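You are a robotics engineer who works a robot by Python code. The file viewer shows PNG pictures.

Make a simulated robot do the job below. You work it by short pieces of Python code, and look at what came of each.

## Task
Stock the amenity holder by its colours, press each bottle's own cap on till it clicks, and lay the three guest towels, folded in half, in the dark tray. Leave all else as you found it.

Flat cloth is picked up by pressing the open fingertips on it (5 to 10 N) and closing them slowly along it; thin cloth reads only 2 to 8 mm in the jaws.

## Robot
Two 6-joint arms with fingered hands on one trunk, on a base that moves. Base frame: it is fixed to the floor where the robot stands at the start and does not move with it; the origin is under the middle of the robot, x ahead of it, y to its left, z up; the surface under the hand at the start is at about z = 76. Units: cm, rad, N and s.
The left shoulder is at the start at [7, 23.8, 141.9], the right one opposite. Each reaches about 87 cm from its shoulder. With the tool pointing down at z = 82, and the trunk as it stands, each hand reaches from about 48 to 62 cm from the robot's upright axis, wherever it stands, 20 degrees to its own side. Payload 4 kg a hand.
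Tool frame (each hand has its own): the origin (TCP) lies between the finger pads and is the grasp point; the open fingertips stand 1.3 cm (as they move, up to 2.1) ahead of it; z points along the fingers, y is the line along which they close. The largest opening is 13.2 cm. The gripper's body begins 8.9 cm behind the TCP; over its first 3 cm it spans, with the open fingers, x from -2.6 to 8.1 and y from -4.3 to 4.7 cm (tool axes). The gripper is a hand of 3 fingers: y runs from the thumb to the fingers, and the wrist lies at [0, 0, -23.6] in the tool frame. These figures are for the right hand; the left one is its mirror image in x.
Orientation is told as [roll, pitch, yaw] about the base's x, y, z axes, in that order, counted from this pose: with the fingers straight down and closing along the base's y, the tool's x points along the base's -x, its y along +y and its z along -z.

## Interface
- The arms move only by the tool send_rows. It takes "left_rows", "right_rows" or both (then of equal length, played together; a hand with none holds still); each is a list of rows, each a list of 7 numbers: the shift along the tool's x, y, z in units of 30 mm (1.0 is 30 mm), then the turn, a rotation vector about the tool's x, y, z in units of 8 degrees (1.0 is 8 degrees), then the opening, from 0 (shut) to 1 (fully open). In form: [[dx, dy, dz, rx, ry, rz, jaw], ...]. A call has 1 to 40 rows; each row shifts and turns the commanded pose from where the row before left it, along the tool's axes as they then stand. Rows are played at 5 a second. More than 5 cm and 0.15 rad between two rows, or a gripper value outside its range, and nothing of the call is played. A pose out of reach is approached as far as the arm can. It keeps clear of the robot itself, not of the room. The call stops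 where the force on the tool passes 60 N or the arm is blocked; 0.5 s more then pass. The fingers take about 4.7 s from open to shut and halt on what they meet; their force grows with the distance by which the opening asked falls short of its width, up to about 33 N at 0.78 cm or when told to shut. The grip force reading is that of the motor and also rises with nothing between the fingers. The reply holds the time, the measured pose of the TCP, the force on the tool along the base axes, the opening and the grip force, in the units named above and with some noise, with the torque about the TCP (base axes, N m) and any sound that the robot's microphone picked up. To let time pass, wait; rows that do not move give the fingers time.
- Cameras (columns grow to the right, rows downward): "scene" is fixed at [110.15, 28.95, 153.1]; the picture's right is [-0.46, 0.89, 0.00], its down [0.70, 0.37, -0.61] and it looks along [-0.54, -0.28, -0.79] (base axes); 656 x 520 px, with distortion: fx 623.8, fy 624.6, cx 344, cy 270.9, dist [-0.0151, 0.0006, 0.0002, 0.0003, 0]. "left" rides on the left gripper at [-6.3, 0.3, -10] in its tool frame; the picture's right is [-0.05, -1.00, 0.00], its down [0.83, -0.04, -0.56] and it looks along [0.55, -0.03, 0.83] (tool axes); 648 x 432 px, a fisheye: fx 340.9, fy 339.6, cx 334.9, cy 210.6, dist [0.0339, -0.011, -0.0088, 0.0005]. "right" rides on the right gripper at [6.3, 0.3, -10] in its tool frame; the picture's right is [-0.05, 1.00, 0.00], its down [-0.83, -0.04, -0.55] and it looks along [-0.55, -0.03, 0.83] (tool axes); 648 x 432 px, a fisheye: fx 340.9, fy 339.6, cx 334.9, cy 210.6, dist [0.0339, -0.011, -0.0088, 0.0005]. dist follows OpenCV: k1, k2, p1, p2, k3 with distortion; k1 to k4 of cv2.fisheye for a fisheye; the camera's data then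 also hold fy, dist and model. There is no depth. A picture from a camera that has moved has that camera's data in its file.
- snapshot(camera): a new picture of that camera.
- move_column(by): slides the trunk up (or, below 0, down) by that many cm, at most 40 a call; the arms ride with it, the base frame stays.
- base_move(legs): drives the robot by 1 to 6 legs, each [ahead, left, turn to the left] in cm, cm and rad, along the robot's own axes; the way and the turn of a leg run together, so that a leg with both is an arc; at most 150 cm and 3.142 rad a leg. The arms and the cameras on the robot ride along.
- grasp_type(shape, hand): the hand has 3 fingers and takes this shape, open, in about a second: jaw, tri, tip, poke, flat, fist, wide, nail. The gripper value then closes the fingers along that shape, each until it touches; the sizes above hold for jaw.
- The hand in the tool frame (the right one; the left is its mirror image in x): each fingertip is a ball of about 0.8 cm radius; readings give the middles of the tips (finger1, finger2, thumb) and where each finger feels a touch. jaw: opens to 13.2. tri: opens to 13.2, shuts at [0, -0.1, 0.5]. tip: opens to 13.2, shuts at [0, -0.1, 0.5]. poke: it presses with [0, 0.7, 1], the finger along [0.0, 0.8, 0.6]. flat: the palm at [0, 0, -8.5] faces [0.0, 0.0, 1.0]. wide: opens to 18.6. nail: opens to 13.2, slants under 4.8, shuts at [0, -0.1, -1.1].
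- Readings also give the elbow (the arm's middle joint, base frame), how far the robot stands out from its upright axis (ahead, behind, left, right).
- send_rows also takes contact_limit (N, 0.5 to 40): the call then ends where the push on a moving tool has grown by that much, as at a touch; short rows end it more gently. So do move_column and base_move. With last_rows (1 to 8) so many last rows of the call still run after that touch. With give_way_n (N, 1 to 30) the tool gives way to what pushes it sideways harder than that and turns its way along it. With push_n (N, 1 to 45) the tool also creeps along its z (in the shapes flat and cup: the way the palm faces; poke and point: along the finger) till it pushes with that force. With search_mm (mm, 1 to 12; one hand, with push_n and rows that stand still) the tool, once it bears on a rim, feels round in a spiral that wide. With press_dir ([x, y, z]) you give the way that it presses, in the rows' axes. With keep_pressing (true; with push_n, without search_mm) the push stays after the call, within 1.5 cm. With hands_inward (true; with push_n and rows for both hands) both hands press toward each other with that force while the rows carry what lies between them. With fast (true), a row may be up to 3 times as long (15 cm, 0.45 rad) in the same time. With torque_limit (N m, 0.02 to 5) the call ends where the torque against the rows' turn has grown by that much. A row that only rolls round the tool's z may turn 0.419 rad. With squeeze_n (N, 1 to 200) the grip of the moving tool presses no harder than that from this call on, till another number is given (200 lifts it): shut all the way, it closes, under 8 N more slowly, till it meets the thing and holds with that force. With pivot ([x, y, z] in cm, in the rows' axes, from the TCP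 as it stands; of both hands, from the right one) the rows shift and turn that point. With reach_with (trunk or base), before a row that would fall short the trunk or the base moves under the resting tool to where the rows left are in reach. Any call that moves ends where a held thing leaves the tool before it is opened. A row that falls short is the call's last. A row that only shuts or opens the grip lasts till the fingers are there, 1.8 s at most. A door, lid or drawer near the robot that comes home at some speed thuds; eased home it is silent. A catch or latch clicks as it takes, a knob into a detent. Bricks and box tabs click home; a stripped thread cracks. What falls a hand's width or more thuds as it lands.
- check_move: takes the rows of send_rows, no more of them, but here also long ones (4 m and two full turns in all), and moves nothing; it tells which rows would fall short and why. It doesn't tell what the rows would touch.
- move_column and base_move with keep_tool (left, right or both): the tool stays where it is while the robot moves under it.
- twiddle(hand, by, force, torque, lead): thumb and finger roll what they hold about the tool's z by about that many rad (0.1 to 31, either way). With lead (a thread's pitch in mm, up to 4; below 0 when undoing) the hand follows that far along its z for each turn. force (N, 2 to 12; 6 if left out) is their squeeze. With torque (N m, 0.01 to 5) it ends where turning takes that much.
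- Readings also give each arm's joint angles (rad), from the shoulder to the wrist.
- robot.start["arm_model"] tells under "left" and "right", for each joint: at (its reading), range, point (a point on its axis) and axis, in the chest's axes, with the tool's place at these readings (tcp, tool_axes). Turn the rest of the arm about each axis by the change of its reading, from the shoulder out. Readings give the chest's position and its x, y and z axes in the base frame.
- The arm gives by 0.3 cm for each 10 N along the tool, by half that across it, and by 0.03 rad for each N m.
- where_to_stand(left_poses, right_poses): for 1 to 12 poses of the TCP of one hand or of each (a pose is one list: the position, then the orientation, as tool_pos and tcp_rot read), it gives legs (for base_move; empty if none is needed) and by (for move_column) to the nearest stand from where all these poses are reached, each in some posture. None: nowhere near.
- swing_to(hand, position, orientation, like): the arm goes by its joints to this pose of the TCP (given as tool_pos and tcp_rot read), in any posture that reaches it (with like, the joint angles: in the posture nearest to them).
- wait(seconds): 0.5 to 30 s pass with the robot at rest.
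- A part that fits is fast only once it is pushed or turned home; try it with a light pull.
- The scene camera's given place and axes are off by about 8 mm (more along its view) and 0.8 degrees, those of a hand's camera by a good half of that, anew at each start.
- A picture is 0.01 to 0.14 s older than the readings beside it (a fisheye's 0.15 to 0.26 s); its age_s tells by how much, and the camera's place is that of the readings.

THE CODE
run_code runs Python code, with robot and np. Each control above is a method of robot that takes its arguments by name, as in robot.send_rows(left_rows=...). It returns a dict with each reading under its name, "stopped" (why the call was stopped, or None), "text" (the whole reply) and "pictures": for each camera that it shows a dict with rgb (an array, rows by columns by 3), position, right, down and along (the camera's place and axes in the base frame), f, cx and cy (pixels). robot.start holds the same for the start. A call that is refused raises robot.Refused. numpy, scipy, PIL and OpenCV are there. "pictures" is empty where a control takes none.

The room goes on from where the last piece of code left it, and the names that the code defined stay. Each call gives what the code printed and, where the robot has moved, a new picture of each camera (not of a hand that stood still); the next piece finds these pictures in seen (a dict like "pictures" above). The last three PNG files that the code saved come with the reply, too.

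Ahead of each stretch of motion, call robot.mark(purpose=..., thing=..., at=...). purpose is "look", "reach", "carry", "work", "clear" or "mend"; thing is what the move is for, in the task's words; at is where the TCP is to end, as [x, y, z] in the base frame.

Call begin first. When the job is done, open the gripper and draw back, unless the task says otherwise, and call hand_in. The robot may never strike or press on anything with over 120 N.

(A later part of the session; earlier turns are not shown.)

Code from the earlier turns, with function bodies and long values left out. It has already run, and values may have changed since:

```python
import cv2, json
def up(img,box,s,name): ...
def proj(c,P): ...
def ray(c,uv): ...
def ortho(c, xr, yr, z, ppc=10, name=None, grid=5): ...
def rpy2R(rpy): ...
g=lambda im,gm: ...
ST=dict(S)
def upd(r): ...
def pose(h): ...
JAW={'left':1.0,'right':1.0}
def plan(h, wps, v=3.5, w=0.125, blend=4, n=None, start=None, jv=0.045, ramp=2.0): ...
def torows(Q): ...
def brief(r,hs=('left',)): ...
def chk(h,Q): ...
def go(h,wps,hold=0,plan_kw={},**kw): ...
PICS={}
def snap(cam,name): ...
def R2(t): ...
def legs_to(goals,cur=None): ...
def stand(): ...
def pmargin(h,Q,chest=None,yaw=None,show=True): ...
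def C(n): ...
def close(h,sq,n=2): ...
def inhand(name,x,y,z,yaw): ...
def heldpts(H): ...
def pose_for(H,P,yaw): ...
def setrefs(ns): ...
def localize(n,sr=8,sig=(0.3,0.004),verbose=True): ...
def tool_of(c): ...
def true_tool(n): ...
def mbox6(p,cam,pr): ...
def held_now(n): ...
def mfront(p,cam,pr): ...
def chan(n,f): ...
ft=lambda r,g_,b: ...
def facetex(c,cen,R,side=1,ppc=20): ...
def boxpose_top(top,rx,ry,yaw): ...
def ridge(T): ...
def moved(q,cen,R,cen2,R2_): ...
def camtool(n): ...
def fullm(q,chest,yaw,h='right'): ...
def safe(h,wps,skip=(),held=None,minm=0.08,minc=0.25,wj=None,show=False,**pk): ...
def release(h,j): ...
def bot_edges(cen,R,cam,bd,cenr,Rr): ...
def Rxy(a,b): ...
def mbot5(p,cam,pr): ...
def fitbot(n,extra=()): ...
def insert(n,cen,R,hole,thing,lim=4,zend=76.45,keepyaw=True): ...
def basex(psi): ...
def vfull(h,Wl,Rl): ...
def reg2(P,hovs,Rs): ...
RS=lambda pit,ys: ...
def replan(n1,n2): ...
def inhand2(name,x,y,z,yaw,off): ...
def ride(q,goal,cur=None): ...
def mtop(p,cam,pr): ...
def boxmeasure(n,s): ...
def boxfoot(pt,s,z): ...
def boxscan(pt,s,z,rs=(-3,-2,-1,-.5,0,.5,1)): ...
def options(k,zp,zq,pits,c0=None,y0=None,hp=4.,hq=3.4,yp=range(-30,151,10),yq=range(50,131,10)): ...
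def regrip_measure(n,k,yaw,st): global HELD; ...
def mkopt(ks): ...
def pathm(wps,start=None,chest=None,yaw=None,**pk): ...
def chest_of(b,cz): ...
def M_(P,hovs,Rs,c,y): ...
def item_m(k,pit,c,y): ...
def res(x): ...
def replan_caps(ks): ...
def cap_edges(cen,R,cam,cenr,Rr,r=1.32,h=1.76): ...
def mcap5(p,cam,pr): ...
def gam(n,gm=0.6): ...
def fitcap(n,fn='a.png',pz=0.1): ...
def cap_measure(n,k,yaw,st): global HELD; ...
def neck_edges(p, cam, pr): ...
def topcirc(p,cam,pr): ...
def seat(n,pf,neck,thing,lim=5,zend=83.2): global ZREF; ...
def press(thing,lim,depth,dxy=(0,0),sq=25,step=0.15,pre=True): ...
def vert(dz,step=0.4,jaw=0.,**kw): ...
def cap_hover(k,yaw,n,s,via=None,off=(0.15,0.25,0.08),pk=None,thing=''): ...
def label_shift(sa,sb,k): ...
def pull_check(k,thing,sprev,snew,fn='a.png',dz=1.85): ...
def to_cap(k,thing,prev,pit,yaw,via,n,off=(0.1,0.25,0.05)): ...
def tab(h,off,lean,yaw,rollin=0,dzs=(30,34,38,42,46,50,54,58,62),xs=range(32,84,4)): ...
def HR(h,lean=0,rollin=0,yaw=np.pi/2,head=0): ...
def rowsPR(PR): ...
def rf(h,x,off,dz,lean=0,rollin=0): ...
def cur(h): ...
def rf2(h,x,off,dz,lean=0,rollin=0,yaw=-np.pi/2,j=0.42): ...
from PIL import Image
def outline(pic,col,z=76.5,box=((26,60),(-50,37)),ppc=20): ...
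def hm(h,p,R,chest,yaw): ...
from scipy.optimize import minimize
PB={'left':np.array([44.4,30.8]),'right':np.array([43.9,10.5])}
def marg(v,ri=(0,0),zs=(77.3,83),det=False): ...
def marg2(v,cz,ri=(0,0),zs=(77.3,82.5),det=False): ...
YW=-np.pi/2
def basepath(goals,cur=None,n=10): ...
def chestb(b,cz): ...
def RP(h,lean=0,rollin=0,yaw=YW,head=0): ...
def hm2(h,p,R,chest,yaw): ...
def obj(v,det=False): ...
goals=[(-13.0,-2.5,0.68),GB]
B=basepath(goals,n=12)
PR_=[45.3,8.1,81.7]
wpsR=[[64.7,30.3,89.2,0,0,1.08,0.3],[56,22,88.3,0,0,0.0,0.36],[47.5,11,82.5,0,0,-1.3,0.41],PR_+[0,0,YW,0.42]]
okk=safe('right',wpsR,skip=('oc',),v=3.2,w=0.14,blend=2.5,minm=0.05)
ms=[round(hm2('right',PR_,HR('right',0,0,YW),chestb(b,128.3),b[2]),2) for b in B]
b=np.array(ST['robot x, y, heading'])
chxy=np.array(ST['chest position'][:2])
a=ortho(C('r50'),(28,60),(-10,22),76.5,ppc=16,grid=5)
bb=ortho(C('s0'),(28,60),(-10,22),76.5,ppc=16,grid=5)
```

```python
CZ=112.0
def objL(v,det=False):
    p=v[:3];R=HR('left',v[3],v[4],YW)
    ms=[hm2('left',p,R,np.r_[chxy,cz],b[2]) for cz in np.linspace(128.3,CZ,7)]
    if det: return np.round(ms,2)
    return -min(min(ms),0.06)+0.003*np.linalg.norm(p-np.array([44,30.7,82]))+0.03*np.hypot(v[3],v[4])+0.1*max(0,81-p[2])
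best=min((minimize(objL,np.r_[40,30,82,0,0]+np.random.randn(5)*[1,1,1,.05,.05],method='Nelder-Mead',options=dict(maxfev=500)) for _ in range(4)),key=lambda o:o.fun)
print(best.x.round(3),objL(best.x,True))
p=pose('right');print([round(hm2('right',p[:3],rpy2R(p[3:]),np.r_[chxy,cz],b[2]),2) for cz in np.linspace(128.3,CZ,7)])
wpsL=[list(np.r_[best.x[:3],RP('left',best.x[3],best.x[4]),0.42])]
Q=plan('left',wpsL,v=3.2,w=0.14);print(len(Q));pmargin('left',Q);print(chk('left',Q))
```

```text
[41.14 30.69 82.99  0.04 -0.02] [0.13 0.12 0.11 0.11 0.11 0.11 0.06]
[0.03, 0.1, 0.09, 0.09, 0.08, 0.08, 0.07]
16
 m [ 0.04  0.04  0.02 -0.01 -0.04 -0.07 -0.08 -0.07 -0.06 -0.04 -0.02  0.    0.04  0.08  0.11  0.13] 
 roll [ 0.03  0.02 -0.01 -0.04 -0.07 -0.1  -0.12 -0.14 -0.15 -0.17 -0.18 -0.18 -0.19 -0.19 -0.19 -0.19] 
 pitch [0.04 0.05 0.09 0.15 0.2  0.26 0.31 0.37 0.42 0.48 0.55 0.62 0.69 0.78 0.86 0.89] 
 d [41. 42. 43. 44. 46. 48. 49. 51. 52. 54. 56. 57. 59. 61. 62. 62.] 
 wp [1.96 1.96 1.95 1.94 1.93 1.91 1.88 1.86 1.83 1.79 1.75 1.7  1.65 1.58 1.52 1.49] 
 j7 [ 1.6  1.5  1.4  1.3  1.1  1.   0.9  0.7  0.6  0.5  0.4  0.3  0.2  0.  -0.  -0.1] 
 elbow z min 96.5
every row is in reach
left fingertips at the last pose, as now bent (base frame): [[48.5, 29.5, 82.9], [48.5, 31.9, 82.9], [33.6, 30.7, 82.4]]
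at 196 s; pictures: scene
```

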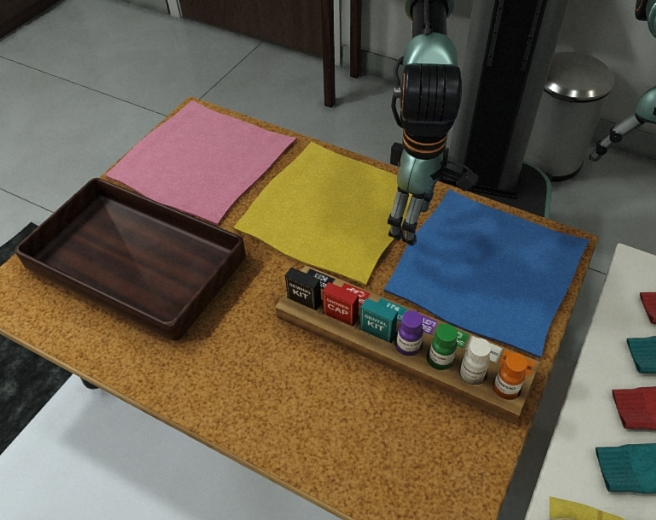

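```python
wpsL=[[32,37.5,83,0.02,0,-0.9,0.6],list(np.r_[41.3,30.7,83.0,RP('left',0.04,0),0.42])]
Q=plan('left',wpsL,v=3.2,w=0.14,blend=5);m=pmargin('left',Q,show=False);t=chk('left',Q);print(m.round(2),t[:80])
if m.min()>0.0 and 'every row' in t:
    robot.mark(purpose="reach",thing="blue towel",at=[44.1,30.7,77.6])
    r=go('left',wpsL,plan_kw=dict(v=3.2,w=0.14,blend=5))
    if not r['stopped']:
        r=upd(robot.move_column(by=CZ-ST['chest position'][2],keep_tool='both'));brief(r,('left','right'))
        print(r['right_fingertips'],r['left_fingertips'],r['left_elbow'],r['right_elbow'])
        snap('left','l51');snap('right','r51');snap('scene','s51')
        a=ortho(C('l51'),(28,60),(14,40),76.7,ppc=16,grid=5);bb=ortho(C('r51'),(28,60),(-5,21),76.7,ppc=16,grid=5)
        Image.fromarray(np.hstack([a,bb])).save('a.png')
```

```text
[ 0.04  0.04  0.05  0.03  0.02  0.   -0.    0.01  0.03  0.05  0.06  0.07  0.08  0.09  0.11  0.13  0.12] every row is in reach
left fingertips at the last pose, as now bent (base frame)
at 196 s; pictures: scene
```

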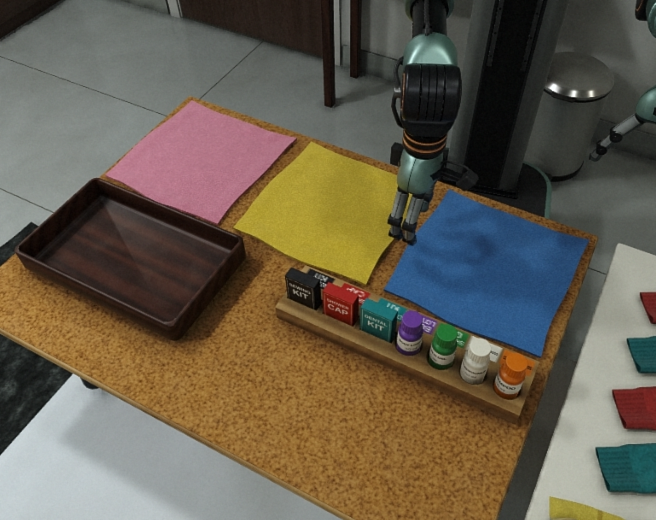

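```python
wpsL=[[30,39,83,0.02,0,-0.8,0.62],list(np.r_[41.3,30.7,83.0,RP('left',0.04,0),0.42])]
Q=plan('left',wpsL,v=3.2,w=0.14,blend=6);m=pmargin('left',Q,show=False);t=chk('left',Q);print(m.round(2),t[:30])
if 'every row' in t:
    robot.mark(purpose="reach",thing="blue towel",at=[44.1,30.7,77.6])
    r=go('left',wpsL,plan_kw=dict(v=3.2,w=0.14,blend=6))
    if not r['stopped']:
        r=upd(robot.move_column(by=CZ-ST['chest position'][2],keep_tool='both'));brief(r,('left','right'))
        print(r['right_fingertips'],r['left_fingertips'],r['left_elbow'],r['right_elbow'])
        snap('left','l51');snap('right','r51');snap('scene','s51')
        a=ortho(C('l51'),(28,60),(14,40),76.7,ppc=16,grid=5);bb=ortho(C('r51'),(28,60),(-5,21),76.7,ppc=16,grid=5)
        Image.fromarray(np.hstack([a,bb])).save('a.png')
```

```text
[0.04 0.04 0.04 0.04 0.04 0.03 0.02 0.04 0.05 0.07 0.07 0.08 0.08 0.09 0.11 0.13 0.12] every row is in reach
left fin
left pos [41.2, 30.73, 83.13] rot [0.044, 0.003, -1.569] F [-0.5, 0.4, -0.6] T [-0.08, -0.09, 0.01] w 5.52 gf 0.0
  t 200.1 stopped: None | base [-19.76, 4.23, 0.224] chest [-19.25, 4.09, 128.29] | left joints allow a turn about the tool's z of: [2.793, -2.967]
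left pos [41.19, 30.69, 83.23] rot [0.044, 0.003, -1.569] F [-0.5, 0.2, -0.2] T [-0.02, -0.07, 0.01] w 5.52 gf 0.0
right pos [45.24, 8.14, 81.78] rot [-0.003, -0.002, -1.567] F [-0.1, -0.2, -0.4] T [0.04, -0.01, -0.01] w 5.52 gf 0.0
  t 203.2 stopped: None | base [-19.75, 4.23, 0.224] chest [-19.29, 4.08, 112.01] | 
[[1.2, 3.52, 0.54], [-1.23, 3.53, 0.51], [0.05, -3.71, 0.46]] [[-1.19, 3.55, 0.54], [1.23, 3.56, 0.49], [-0.02, -3.68, 0.43]] [10.1, 27.9, 96.3] [16.8, -3.6, 96.8]
at 203 s; pictures: scene, left, a.png
```

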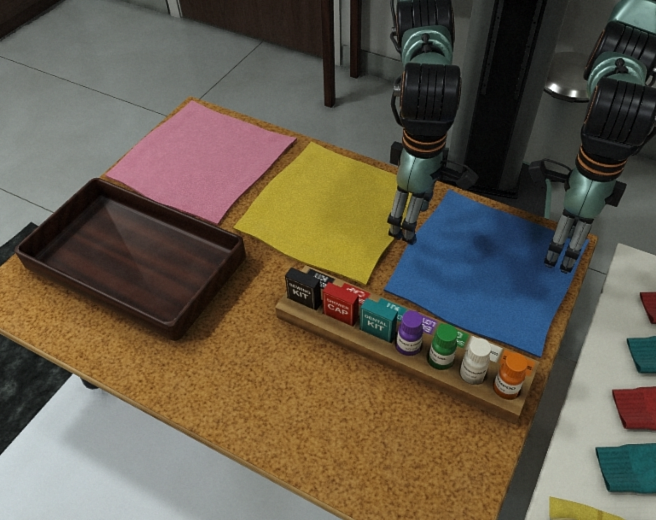

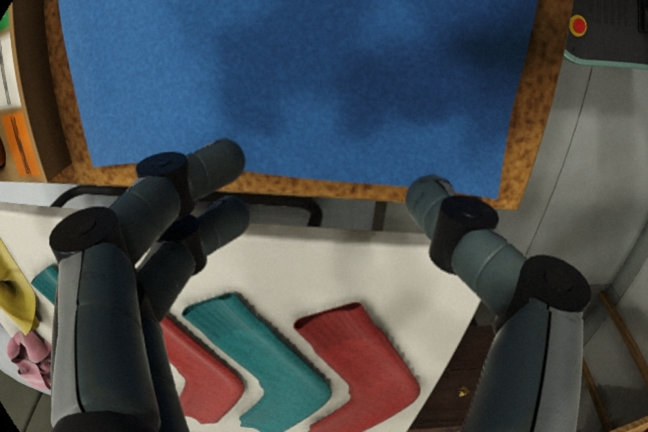

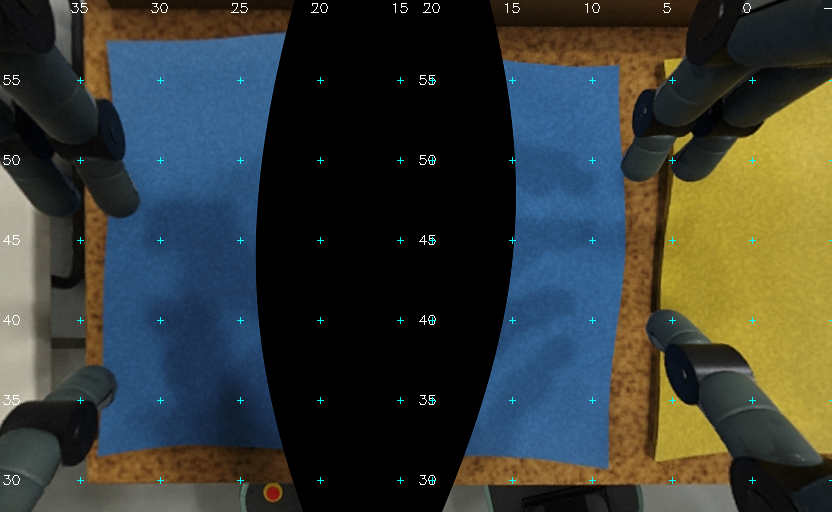

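```python
def tipview(n,h,box,s=4):
    c=C(n);R=rpy2R(c['tr']);T=c['tp']+np.array(ST[h+'_fingertips'])@R.T
    uv=proj(c,T);im=g(c['rgb'],0.6);im=np.array(im)[box[1]:box[3],box[0]:box[2]];im=cv2.resize(im,None,fx=s,fy=s,interpolation=cv2.INTER_CUBIC)
    for p,t in zip(uv,T):
        rad=0.8/np.linalg.norm(t-c['position'])*341
        cv2.circle(im,(int((p[0]-box[0]+.5)*s),int((p[1]-box[1]+.5)*s)),int(rad*s),(255,0,0),1)
    print(n,uv.round(1));return im
a=tipview('l51','left',(190,120,480,250));bb=tipview('r51','right',(190,120,480,250))
Image.fromarray(np.vstack([a,bb])).save('a.png')
c=C('s51');im=np.array(g(c['rgb'],0.7));outs=[]
for h,box in (('right',(375,190,435,255)),('left',(530,215,590,280))):
    p=pose(h);T=p[:3]+np.array(ST[h+'_fingertips'])@rpy2R(p[3:]).T;uv=proj(c,T);s=8
    o=cv2.resize(im[box[1]:box[3],box[0]:box[2]],None,fx=s,fy=s,interpolation=cv2.INTER_CUBIC)
    for q,t in zip(uv,T): cv2.circle(o,(int((q[0]-box[0]+.5)*s),int((q[1]-box[1]+.5)*s)),int(0.8/np.linalg.norm(t-c['position'])*624*s),(255,0,0),1)
    outs.append(o)
Image.fromarray(np.hstack(outs)).save('b.png')
```

```text
l51 [[236.  158.3]
 [241.6 215.3]
 [433.1 196.7]]
r51 [[429.7 155.9]
 [425.1 212.4]
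 [236.6 193.8]]
at 203 s; pictures: a.png, b.png
```

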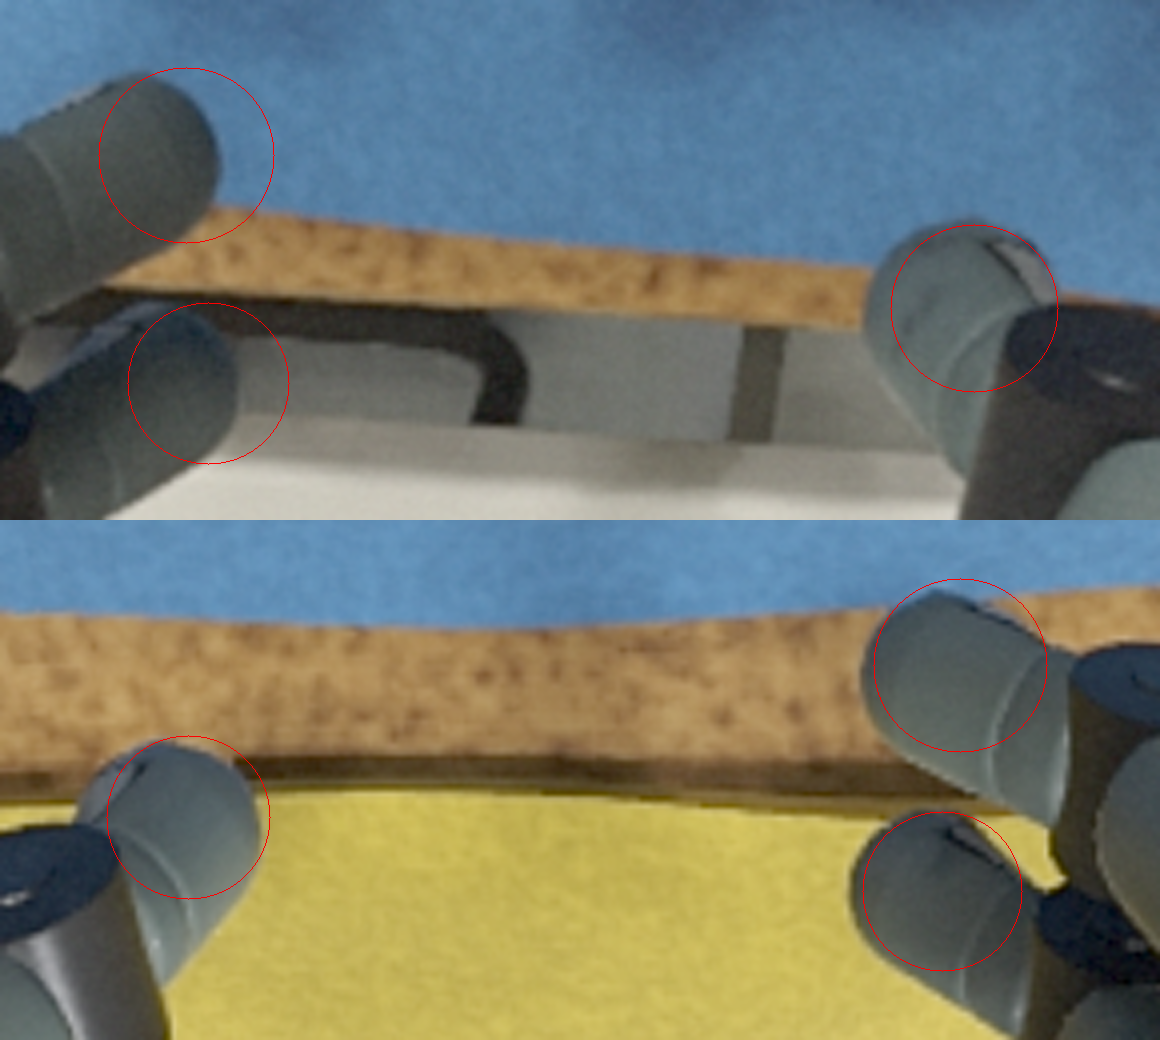

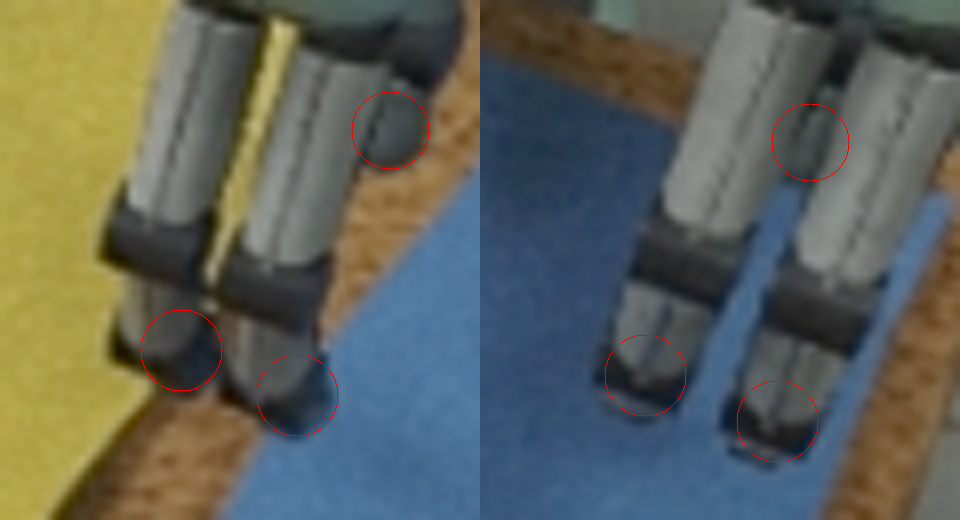

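```python
def plan2(wL,wR,**pk):
    n=max(len(plan('left',wL,**pk)),len(plan('right',wR,**pk)))-1
    return plan('left',wL,n=n,**pk),plan('right',wR,n=n,**pk)
def test2(QL,QR,chest=None,yaw=None,robotchk=True):
    c,y=stand();chest=c if chest is None else chest;yaw=y if yaw is None else yaw
    ms={h:np.array([hm2(h,q[:3],rpy2R(q[3:6]),chest,yaw) for q in Q]) for h,Q in (('left',QL),('right',QR))}
    cam=lambda h,q:q[:3]+rpy2R(q[3:6])@np.array([8.1 if h=='right' else -8.1,0,-10.5])
    gap=min(cam('left',a)[1]-cam('right',b_)[1] for a,b_ in zip(QL,QR))
    t=robot.check_move(left_rows=torows(QL),right_rows=torows(QR))['text'].split('\n')[0] if robotchk else ''
    print('rows',len(QL)-1,'margins L %.2f R %.2f'%(ms['left'].min(),ms['right'].min()),'camera gap %.1f'%gap,t[:300]);return ('every row' in t),ms
def run2(QL,QR,hold=0,**kw):
    rl=torows(QL)+[[0,0,0,0,0,0,float(QL[-1,6])]]*hold;rr=torows(QR)+[[0,0,0,0,0,0,float(QR[-1,6])]]*hold
    r=upd(robot.send_rows(left_rows=rl,right_rows=rr,**kw));JAW['left']=float(QL[-1,6]);JAW['right']=float(QR[-1,6]);brief(r,('left','right'));return r
def still2(js,**kw):
    rows=[[0,0,0,0,0,0,float(j)] for j in js]
    r=upd(robot.send_rows(left_rows=rows,right_rows=rows,**kw));JAW['left']=JAW['right']=float(js[-1]);brief(r,('left','right'));return r
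def W(h,x,y,z,lean=0,rollin=0,j=0.42,yaw=YW): return list(np.r_[x,y,z,RP(h,lean,rollin,yaw),j])
QL,QR=plan2([W('left',44.2,30.7,80.0,0.012),W('left',44.2,30.7,78.5,0.012)],[W('right',43.75,10.5,80.0,0.012),W('right',43.75,10.5,78.5,0.012)],v=1.2,blend=1.5)
ok,ms=test2(QL,QR)
if ok:
    robot.mark(purpose="reach",thing="blue towel",at=[44.0,20.6,78.0])
    r=run2(QL,QR)
    if not r['stopped']:
        robot.mark(purpose="work",thing="blue towel",at=[44.0,20.6,77.8])
        r=still2([0.42]*6,push_n=7,squeeze_n=25)
        print(r['left_fingertips'],r['right_fingertips'])
```

```text
rows 7 margins L 0.05 R 0.01 camera gap 4.0 every row is in reach
left pos [44.24, 30.66, 78.35] rot [0.007, -0.002, -1.569] F [-0.6, 0.1, -0.6] T [-0.03, -0.1, 0.02] w 5.52 gf 0.0
right pos [43.79, 10.55, 78.43] rot [0.016, -0.002, -1.567] F [-0.1, -0.5, 0.0] T [0.09, -0.01, 0.01] w 5.52 gf 0.1
  t 205.0 stopped: None | base [-19.76, 4.23, 0.224] chest [-19.28, 4.08, 112.01] | left joints allow a turn about the tool's z of: [2.793, -2.967] / right joints allow a turn about the tool's z of: [2.443, -3.316]
left pos [44.24, 30.66, 77.67] rot [0.012, -0.002, -1.569] F [-1.3, 0.2, 7.7] T [-0.04, -0.11, 0.01] w 5.54 gf 0.2
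right pos [43.78, 10.53, 77.67] rot [0.019, 0.0, -1.567] F [-0.5, -0.3, 7.1] T [0.02, 0.14, 0.01] w 5.5 gf 0.1
  t 206.7 stopped: None | base [-19.76, 4.23, 0.224] chest [-19.52, 4.03, 112.03] | left joints allow a turn about the tool's z of: [2.793, -2.967] / right joints allow a turn about the tool's z of: [2.443, -3.316]
[[-1.19, 3.55, 0.54], [1.23, 3.56, 0.49], [-0.02, -3.68, 0.43]] [[1.2, 3.52, 0.54], [-1.23, 3.53, 0.51], [0.05, -3.71, 0.46]]
at 207 s; pictures: scene, right, left
```

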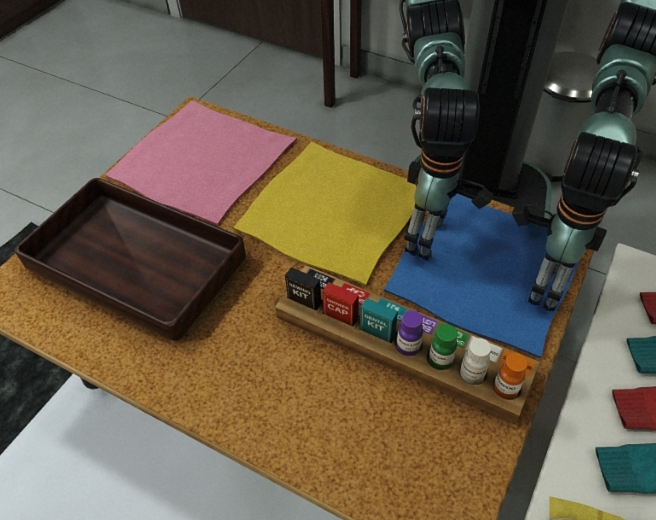

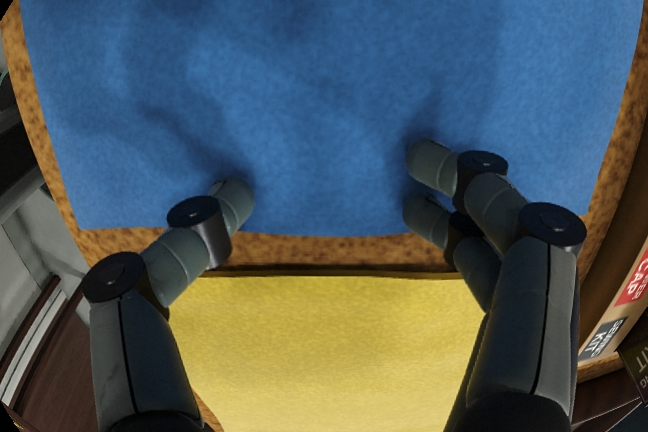

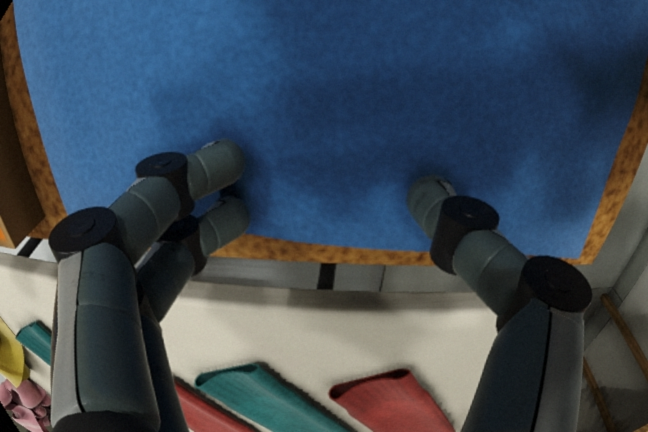

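```python
js=list(np.linspace(0.42,0,13)[1:])+[0,0]
r=still2(js,push_n=7,squeeze_n=25)
print(r['left_fingertips'],r['right_fingertips']);print(r.get('left_touch'),r.get('right_touch'))
snap('scene','s52');up(PICS['s52']['rgb'],(360,160,620,380),4,'a.png')
```

```text
left pos [44.53, 30.63, 77.48] rot [0.019, -0.003, -1.569] F [2.8, -0.3, 7.2] T [-0.08, -0.24, 0.02] w 1.43 gf 25.3
right pos [44.06, 10.53, 77.48] rot [0.03, 0.002, -1.569] F [5.0, 0.8, 7.1] T [0.13, -0.07, -0.01] w 1.34 gf 25.1
  t 213.2 stopped: None | base [-19.76, 4.23, 0.224] chest [-19.38, 4.05, 112.02] | left joints allow a turn about the tool's z of: [2.967, -2.967] / right joints allow a turn about the tool's z of: [2.443, -3.316]
[[-1.22, 1.35, 0.47], [1.21, 1.25, 0.27], [-0.01, -0.81, 0.01]] [[1.2, 1.27, 0.39], [-1.12, 1.26, 0.41], [-0.01, -0.82, 0.15]]
None None
at 213 s; pictures: scene, right, left, a.png
```

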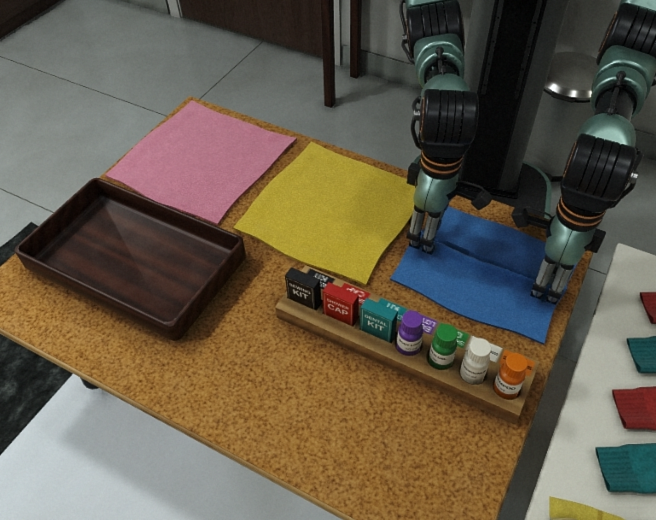

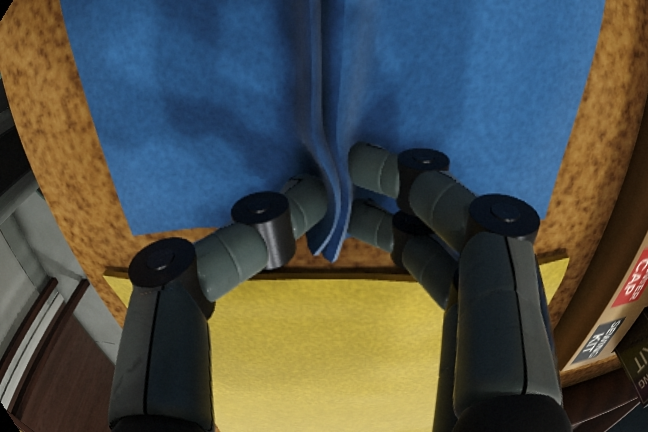

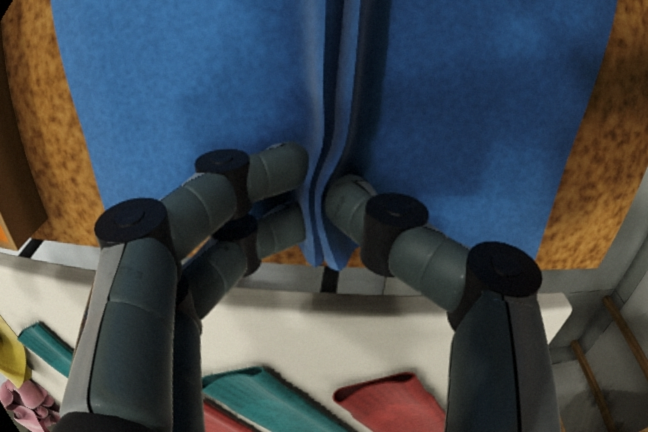

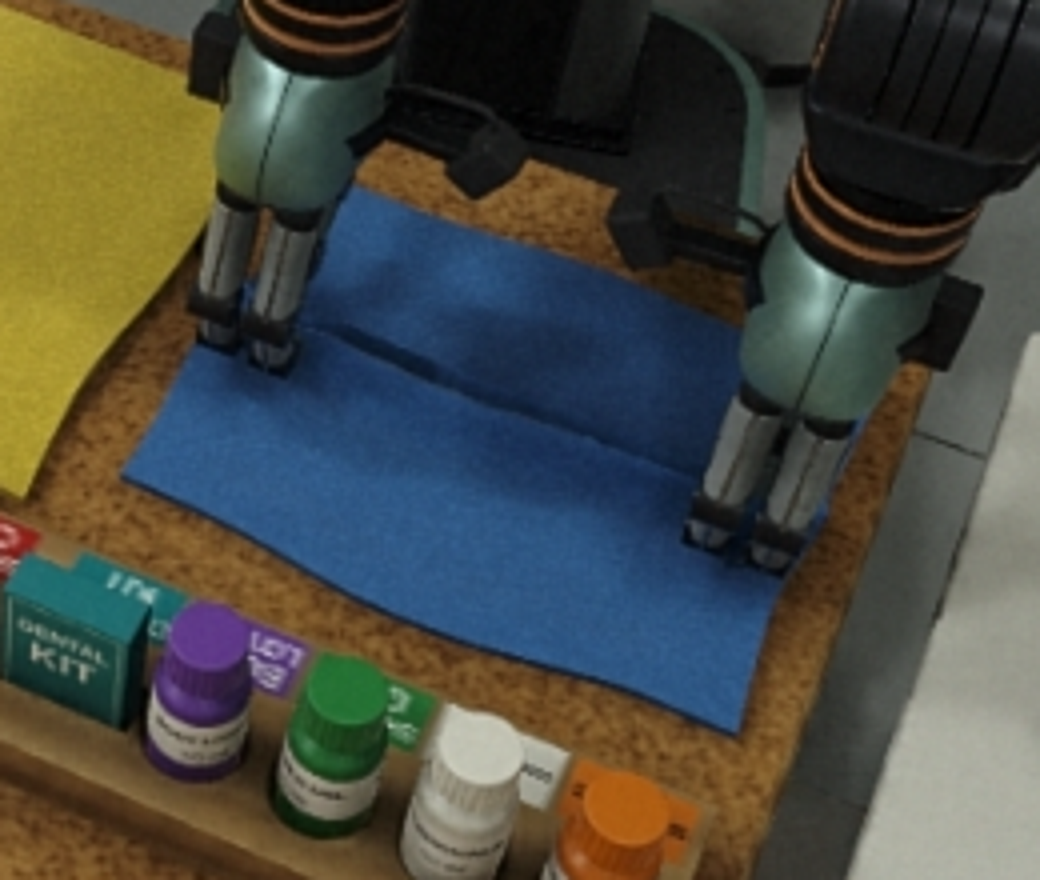

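```python
snap('right','r52');up(g(PICS['r52']['rgb'],0.7),(250,100,420,280),5,'b.png')
robot.mark(purpose="work",thing="blue towel",at=[44.2,20.6,90.3])
r=upd(robot.move_column(by=12.8));brief(r,('left','right'))
snap('scene','s53');up(PICS['s53']['rgb'],(360,120,620,340),4,'a.png')
```

```text
left pos [44.34, 30.64, 89.63] rot [0.007, -0.004, -1.569] F [-0.5, -1.5, -0.5] T [-0.1, -0.08, -0.02] w 1.36 gf 25.5
right pos [43.84, 10.57, 89.71] rot [0.016, -0.002, -1.567] F [-0.1, 1.6, -0.1] T [0.04, -0.01, -0.02] w 1.32 gf 25.2
  t 215.3 stopped: None | base [-19.75, 4.23, 0.224] chest [-19.19, 4.11, 124.81] |
at 216 s; pictures: scene, right, left, b.png, a.png
```

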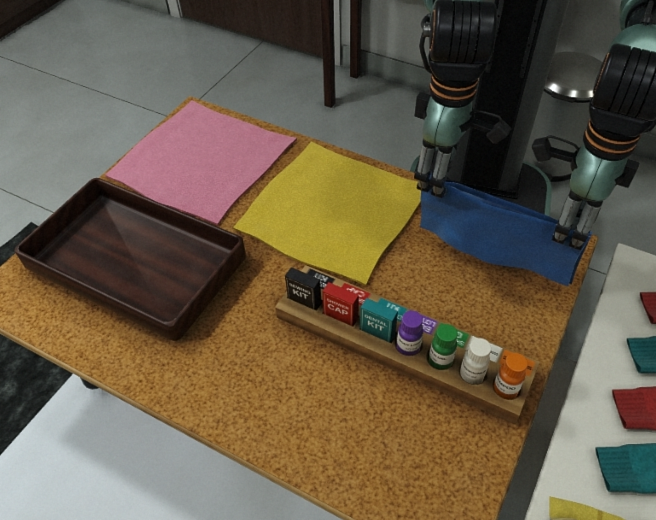

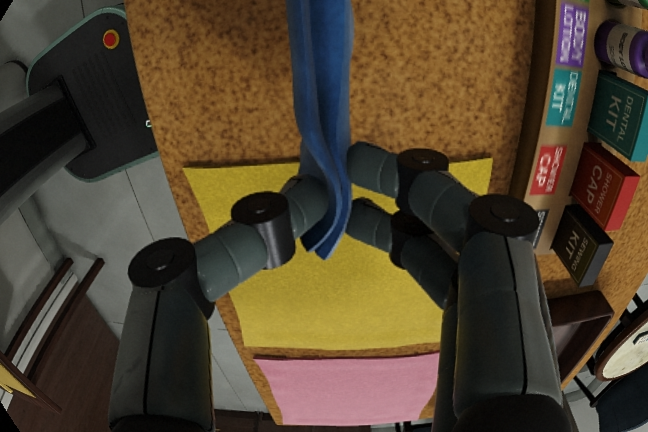

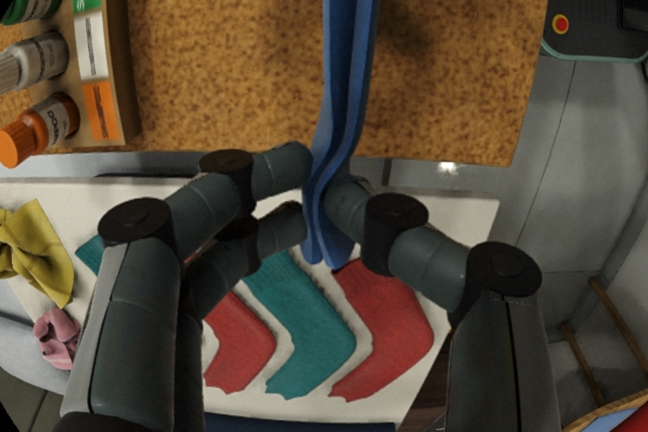

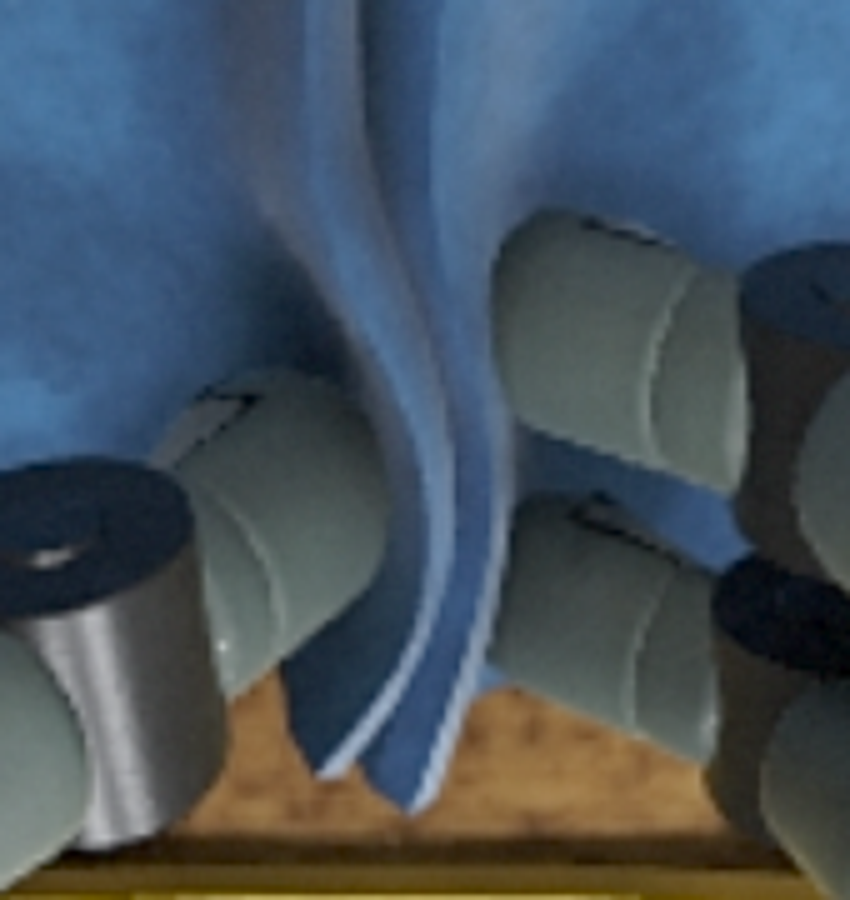

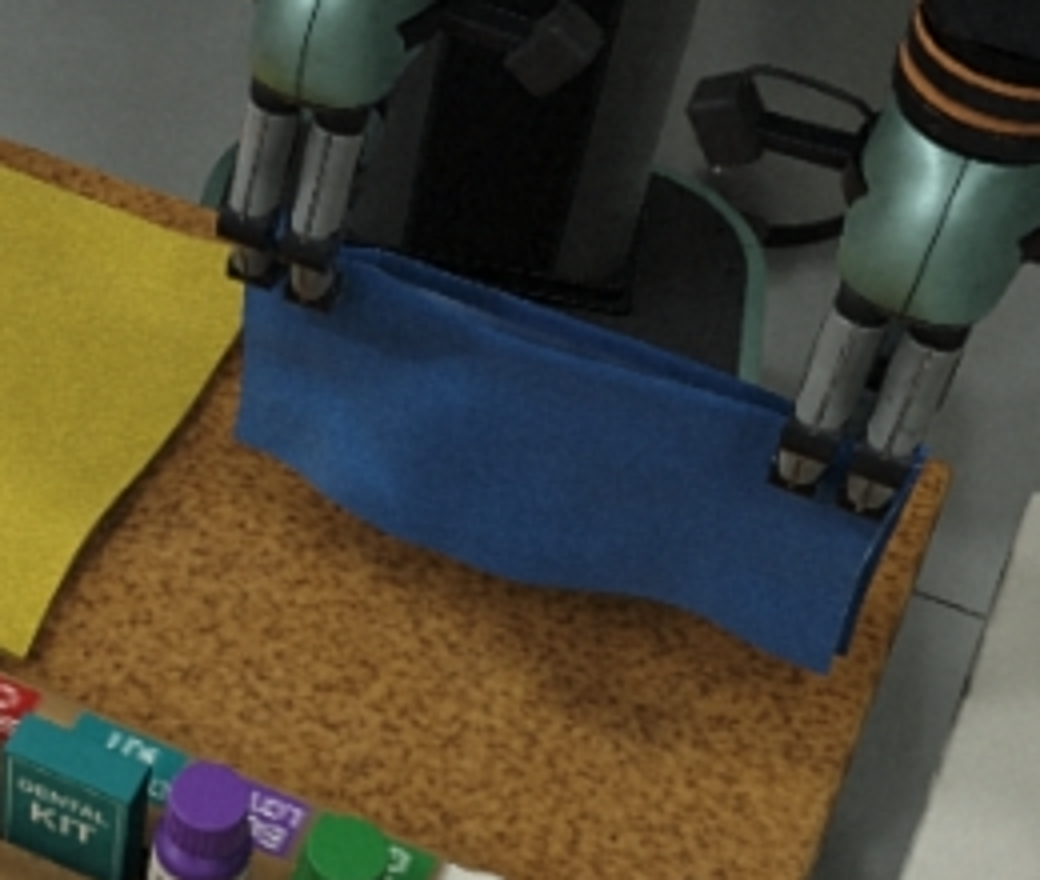

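```python
c=C('s53')
def onx(c,uv,x):
    d=ray(c,uv)[0];return c['position']+d*(x-c['position'][0])/d[0]
def ony(c,uv,y):
    d=ray(c,uv)[0];return c['position']+d*(y-c['position'][1])/d[1]
for nm,p,x in (('botL',(830,672),44.8),('botL2',(848,652),44),('botR',(236,440),44.2),('botM',(520,582),45),('botM2',(660,602),44.5),('topM',(600,368),44.7),('topM2',(600,335),43.6),('topL',(925,460),44.3)):
    print(nm,onx(c,(360+p[0]/4-.4,120+p[1]/4-.4),x).round(1))
c=C('s53')
a=ortho(c,(55,84),(-50,-8),80.6,ppc=20,name='a.png',grid=5)
print(ST['robot x, y, heading'],ST['stands out'])
```

```text
botL [44.8 33.1 78.8]
botL2 [44.  33.5 79.3]
botR [44.2  8.8 78.6]
botM [45.  21.3 77.5]
botM2 [44.5 26.5 78.8]
topM [44.7 21.9 89.6]
topM2 [43.6 21.4 90. ]
topL [44.3 33.1 90.1]
[-19.75, 4.23, 0.224] [74.0, 25.0, 30.0, 31.0]
at 216 s; pictures: a.png
```

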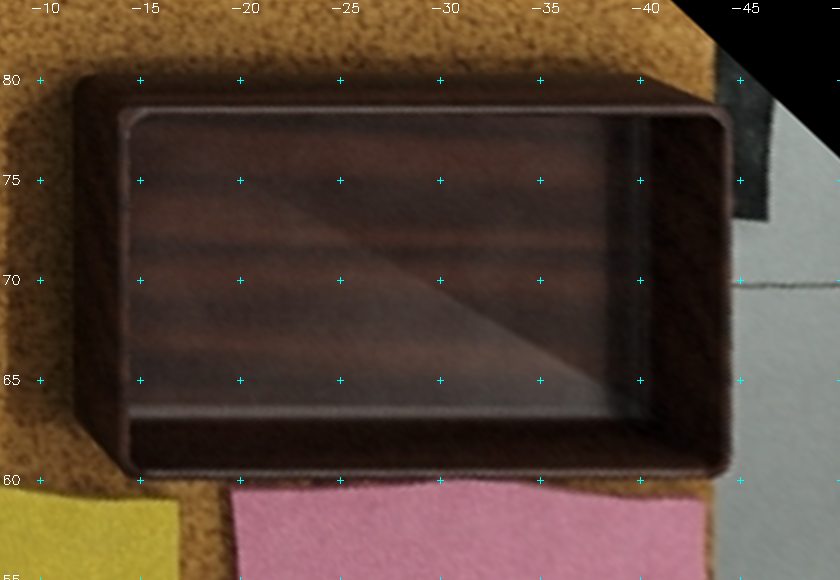

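```python
def rob2w(x,y):
    c,ps=stand();return c[:2]+R2(ps)@np.array([x,y])
c,ps=stand();pl,pr=pose('left'),pose('right');sp=np.linalg.norm(pl[:2]-pr[:2]);print('spacing',sp)
zc=89.7
QL,QR=plan2([W('left',*rob2w(63.5,sp/2),zc,0,0,0,YW+ps)],[W('right',*rob2w(63.5,-sp/2),zc,0,0,0,YW+ps)],v=1.5,w=0.07)
print(np.linalg.norm(QL[:,:2]-QR[:,:2],axis=1).round(2))
ok,ms=test2(QL,QR)
goals=[(-8.0,-29.4,0.0)];legs=legs_to(goals)
for Q in (QL,QR): print(ride(Q[-1],goals[0])[::2,:2].round(1).tolist())
print([tuple((b_[:2]+R2(b_[2])@np.array([24,22])).round(0)) for b_ in basepath(goals)])
if ok:
    robot.mark(purpose="carry",thing="blue towel",at=[73.2,-29.3,79.3])
    r=run2(QL,QR)
    if not r['stopped']:
        r=upd(robot.base_move(legs=legs));brief(r,('left','right'))
        snap('scene','s54');up(PICS['s54']['rgb'],(0,60,330,350),3,'a.png')
```

```text
spacing 20.07622723521529
[20.08 20.04 19.96 19.92 19.96 20.04 20.08]
rows 6 margins L 0.04 R 0.00 camera gap 3.7 every row is in reach
legs [[7.93, -34.81, -0.22]] box max x 16.0 max y 31.0
[[40.5, 28.0], [43.4, 21.4], [46.0, 14.8], [48.5, 8.0], [50.7, 1.2], [52.7, -5.7], [54.5, -12.6], [56.0, -19.6]]
[[45.0, 8.4], [47.2, 1.7], [49.2, -5.0], [51.0, -11.9], [52.6, -18.8], [54.0, -25.7], [55.1, -32.7], [56.0, -39.7]]
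[(np.float64(-1.0), np.float64(31.0)), (np.float64(1.0), np.float64(27.0)), (np.float64(3.0), np.float64(23.0)), (np.float64(5.0), np.float64(19.0)), (np.float64(7.0), np.float64(14.0)), (np.float64(9.0), np.float64(10.0)), (np.float64(11.0), np.float64(6.0)), (np.float64(13.0), np.float64(1.0)), (np.float64(15.0), np.float64(-3.0)), (np.float64(16.0), np.float64(-7.0))]
left pos [40.33, 27.94, 89.8] rot [0.007, -0.003, -1.351] F [0.2, -2.0, -0.6] T [-0.1, -0.07, -0.05] w 1.34 gf 24.9
right pos [44.95, 8.43, 89.74] rot [0.0, 0.003, -1.351] F [-0.7, 2.2, -0.1] T [0.03, 0.0, -0.07] w 1.23 gf 25.1
  t 219.9 stopped: None | base [-19.76, 4.23, 0.224] chest [-19.24, 4.08, 124.81] | left joints allow a turn about the tool's z of: [3.142, -2.793] / right joints allow a turn about the tool's z of: [2.793, -3.142]
left pos [55.75, -20.01, 89.81] rot [0.003, 0.0, -1.571] F [-0.5, -2.7, -0.6] T [-0.11, -0.09, 0.04] w 1.32 gf 25.1
right pos [55.92, -40.07, 89.77] rot [0.0, 0.003, -1.569] F [-0.3, 2.6, -0.5] T [0.1, -0.03, 0.04] w 1.23 gf 24.8
  t 222.8 stopped: None | base [-8.18, -30.07, -0.006] chest [-7.63, -30.27, 124.81] |
at 223 s; pictures: scene, right, left, a.png
```

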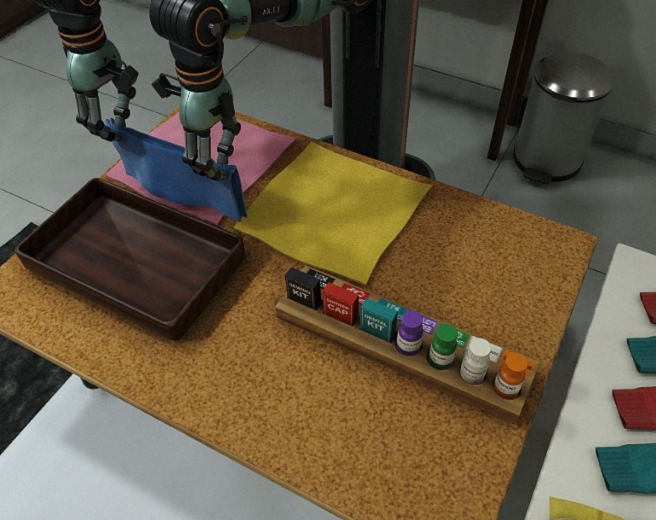

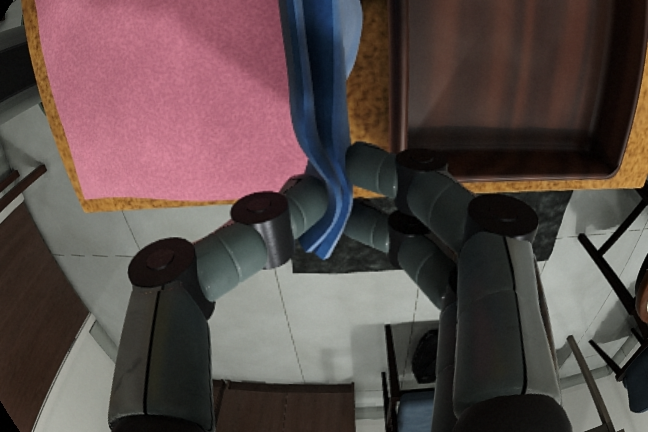

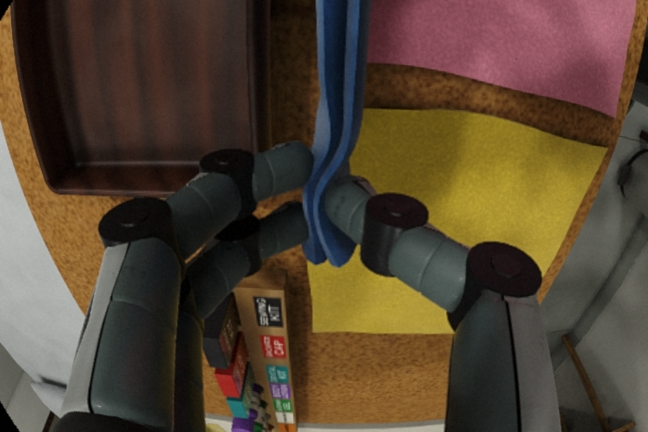

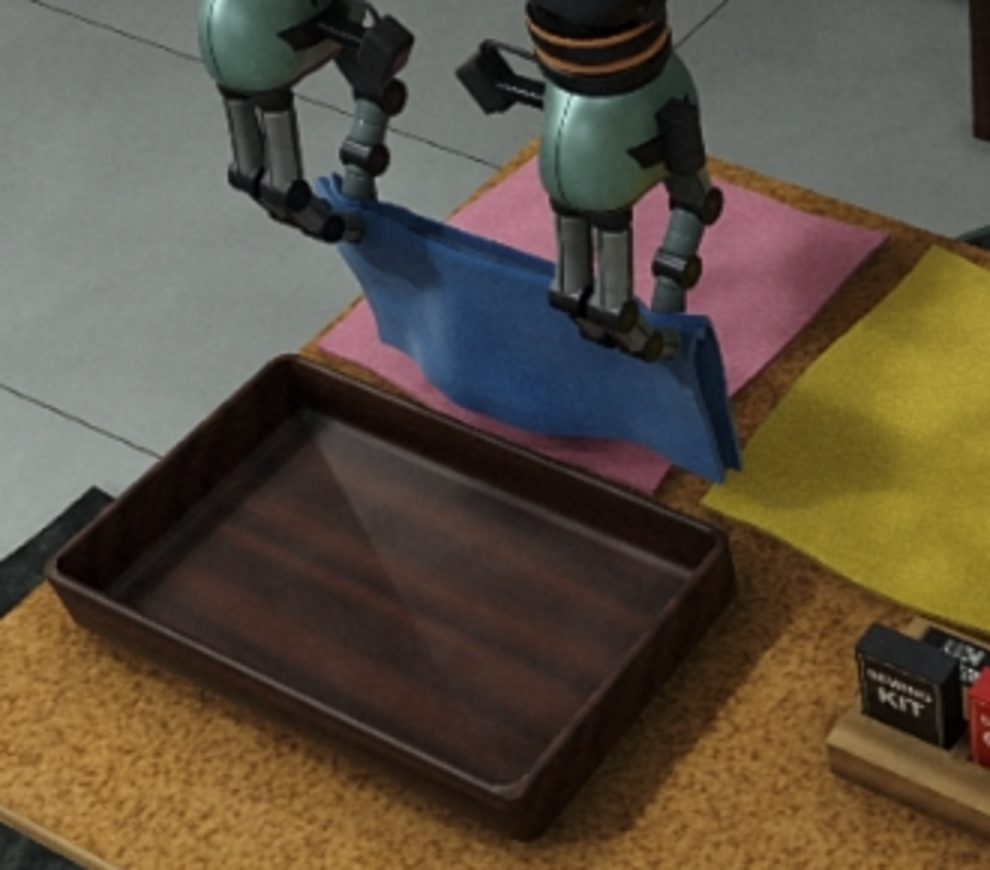

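```python
legs=legs_to([(2.0,-29.35,0.0)])
r=upd(robot.base_move(legs=legs));brief(r,('left','right'))
snap('scene','s55');up(g(PICS['s55']['rgb'],0.8),(0,80,330,350),3,'a.png')
```

```text
legs [[10.18, 0.75, 0.01]] box max x 26.0 max y -7.4
left pos [65.91, -18.78, 89.81] rot [0.005, 0.0, -1.566] F [-0.4, -2.4, -0.6] T [-0.05, -0.09, 0.02] w 1.32 gf 24.9
right pos [66.2, -38.76, 89.82] rot [0.002, 0.002, -1.564] F [-0.6, 1.8, -0.6] T [0.13, -0.07, 0.03] w 1.23 gf 24.9
  t 225.3 stopped: None | base [2.21, -29.02, -0.004] chest [2.56, -29.38, 124.81] |
at 226 s; pictures: scene, right, left, a.png
```

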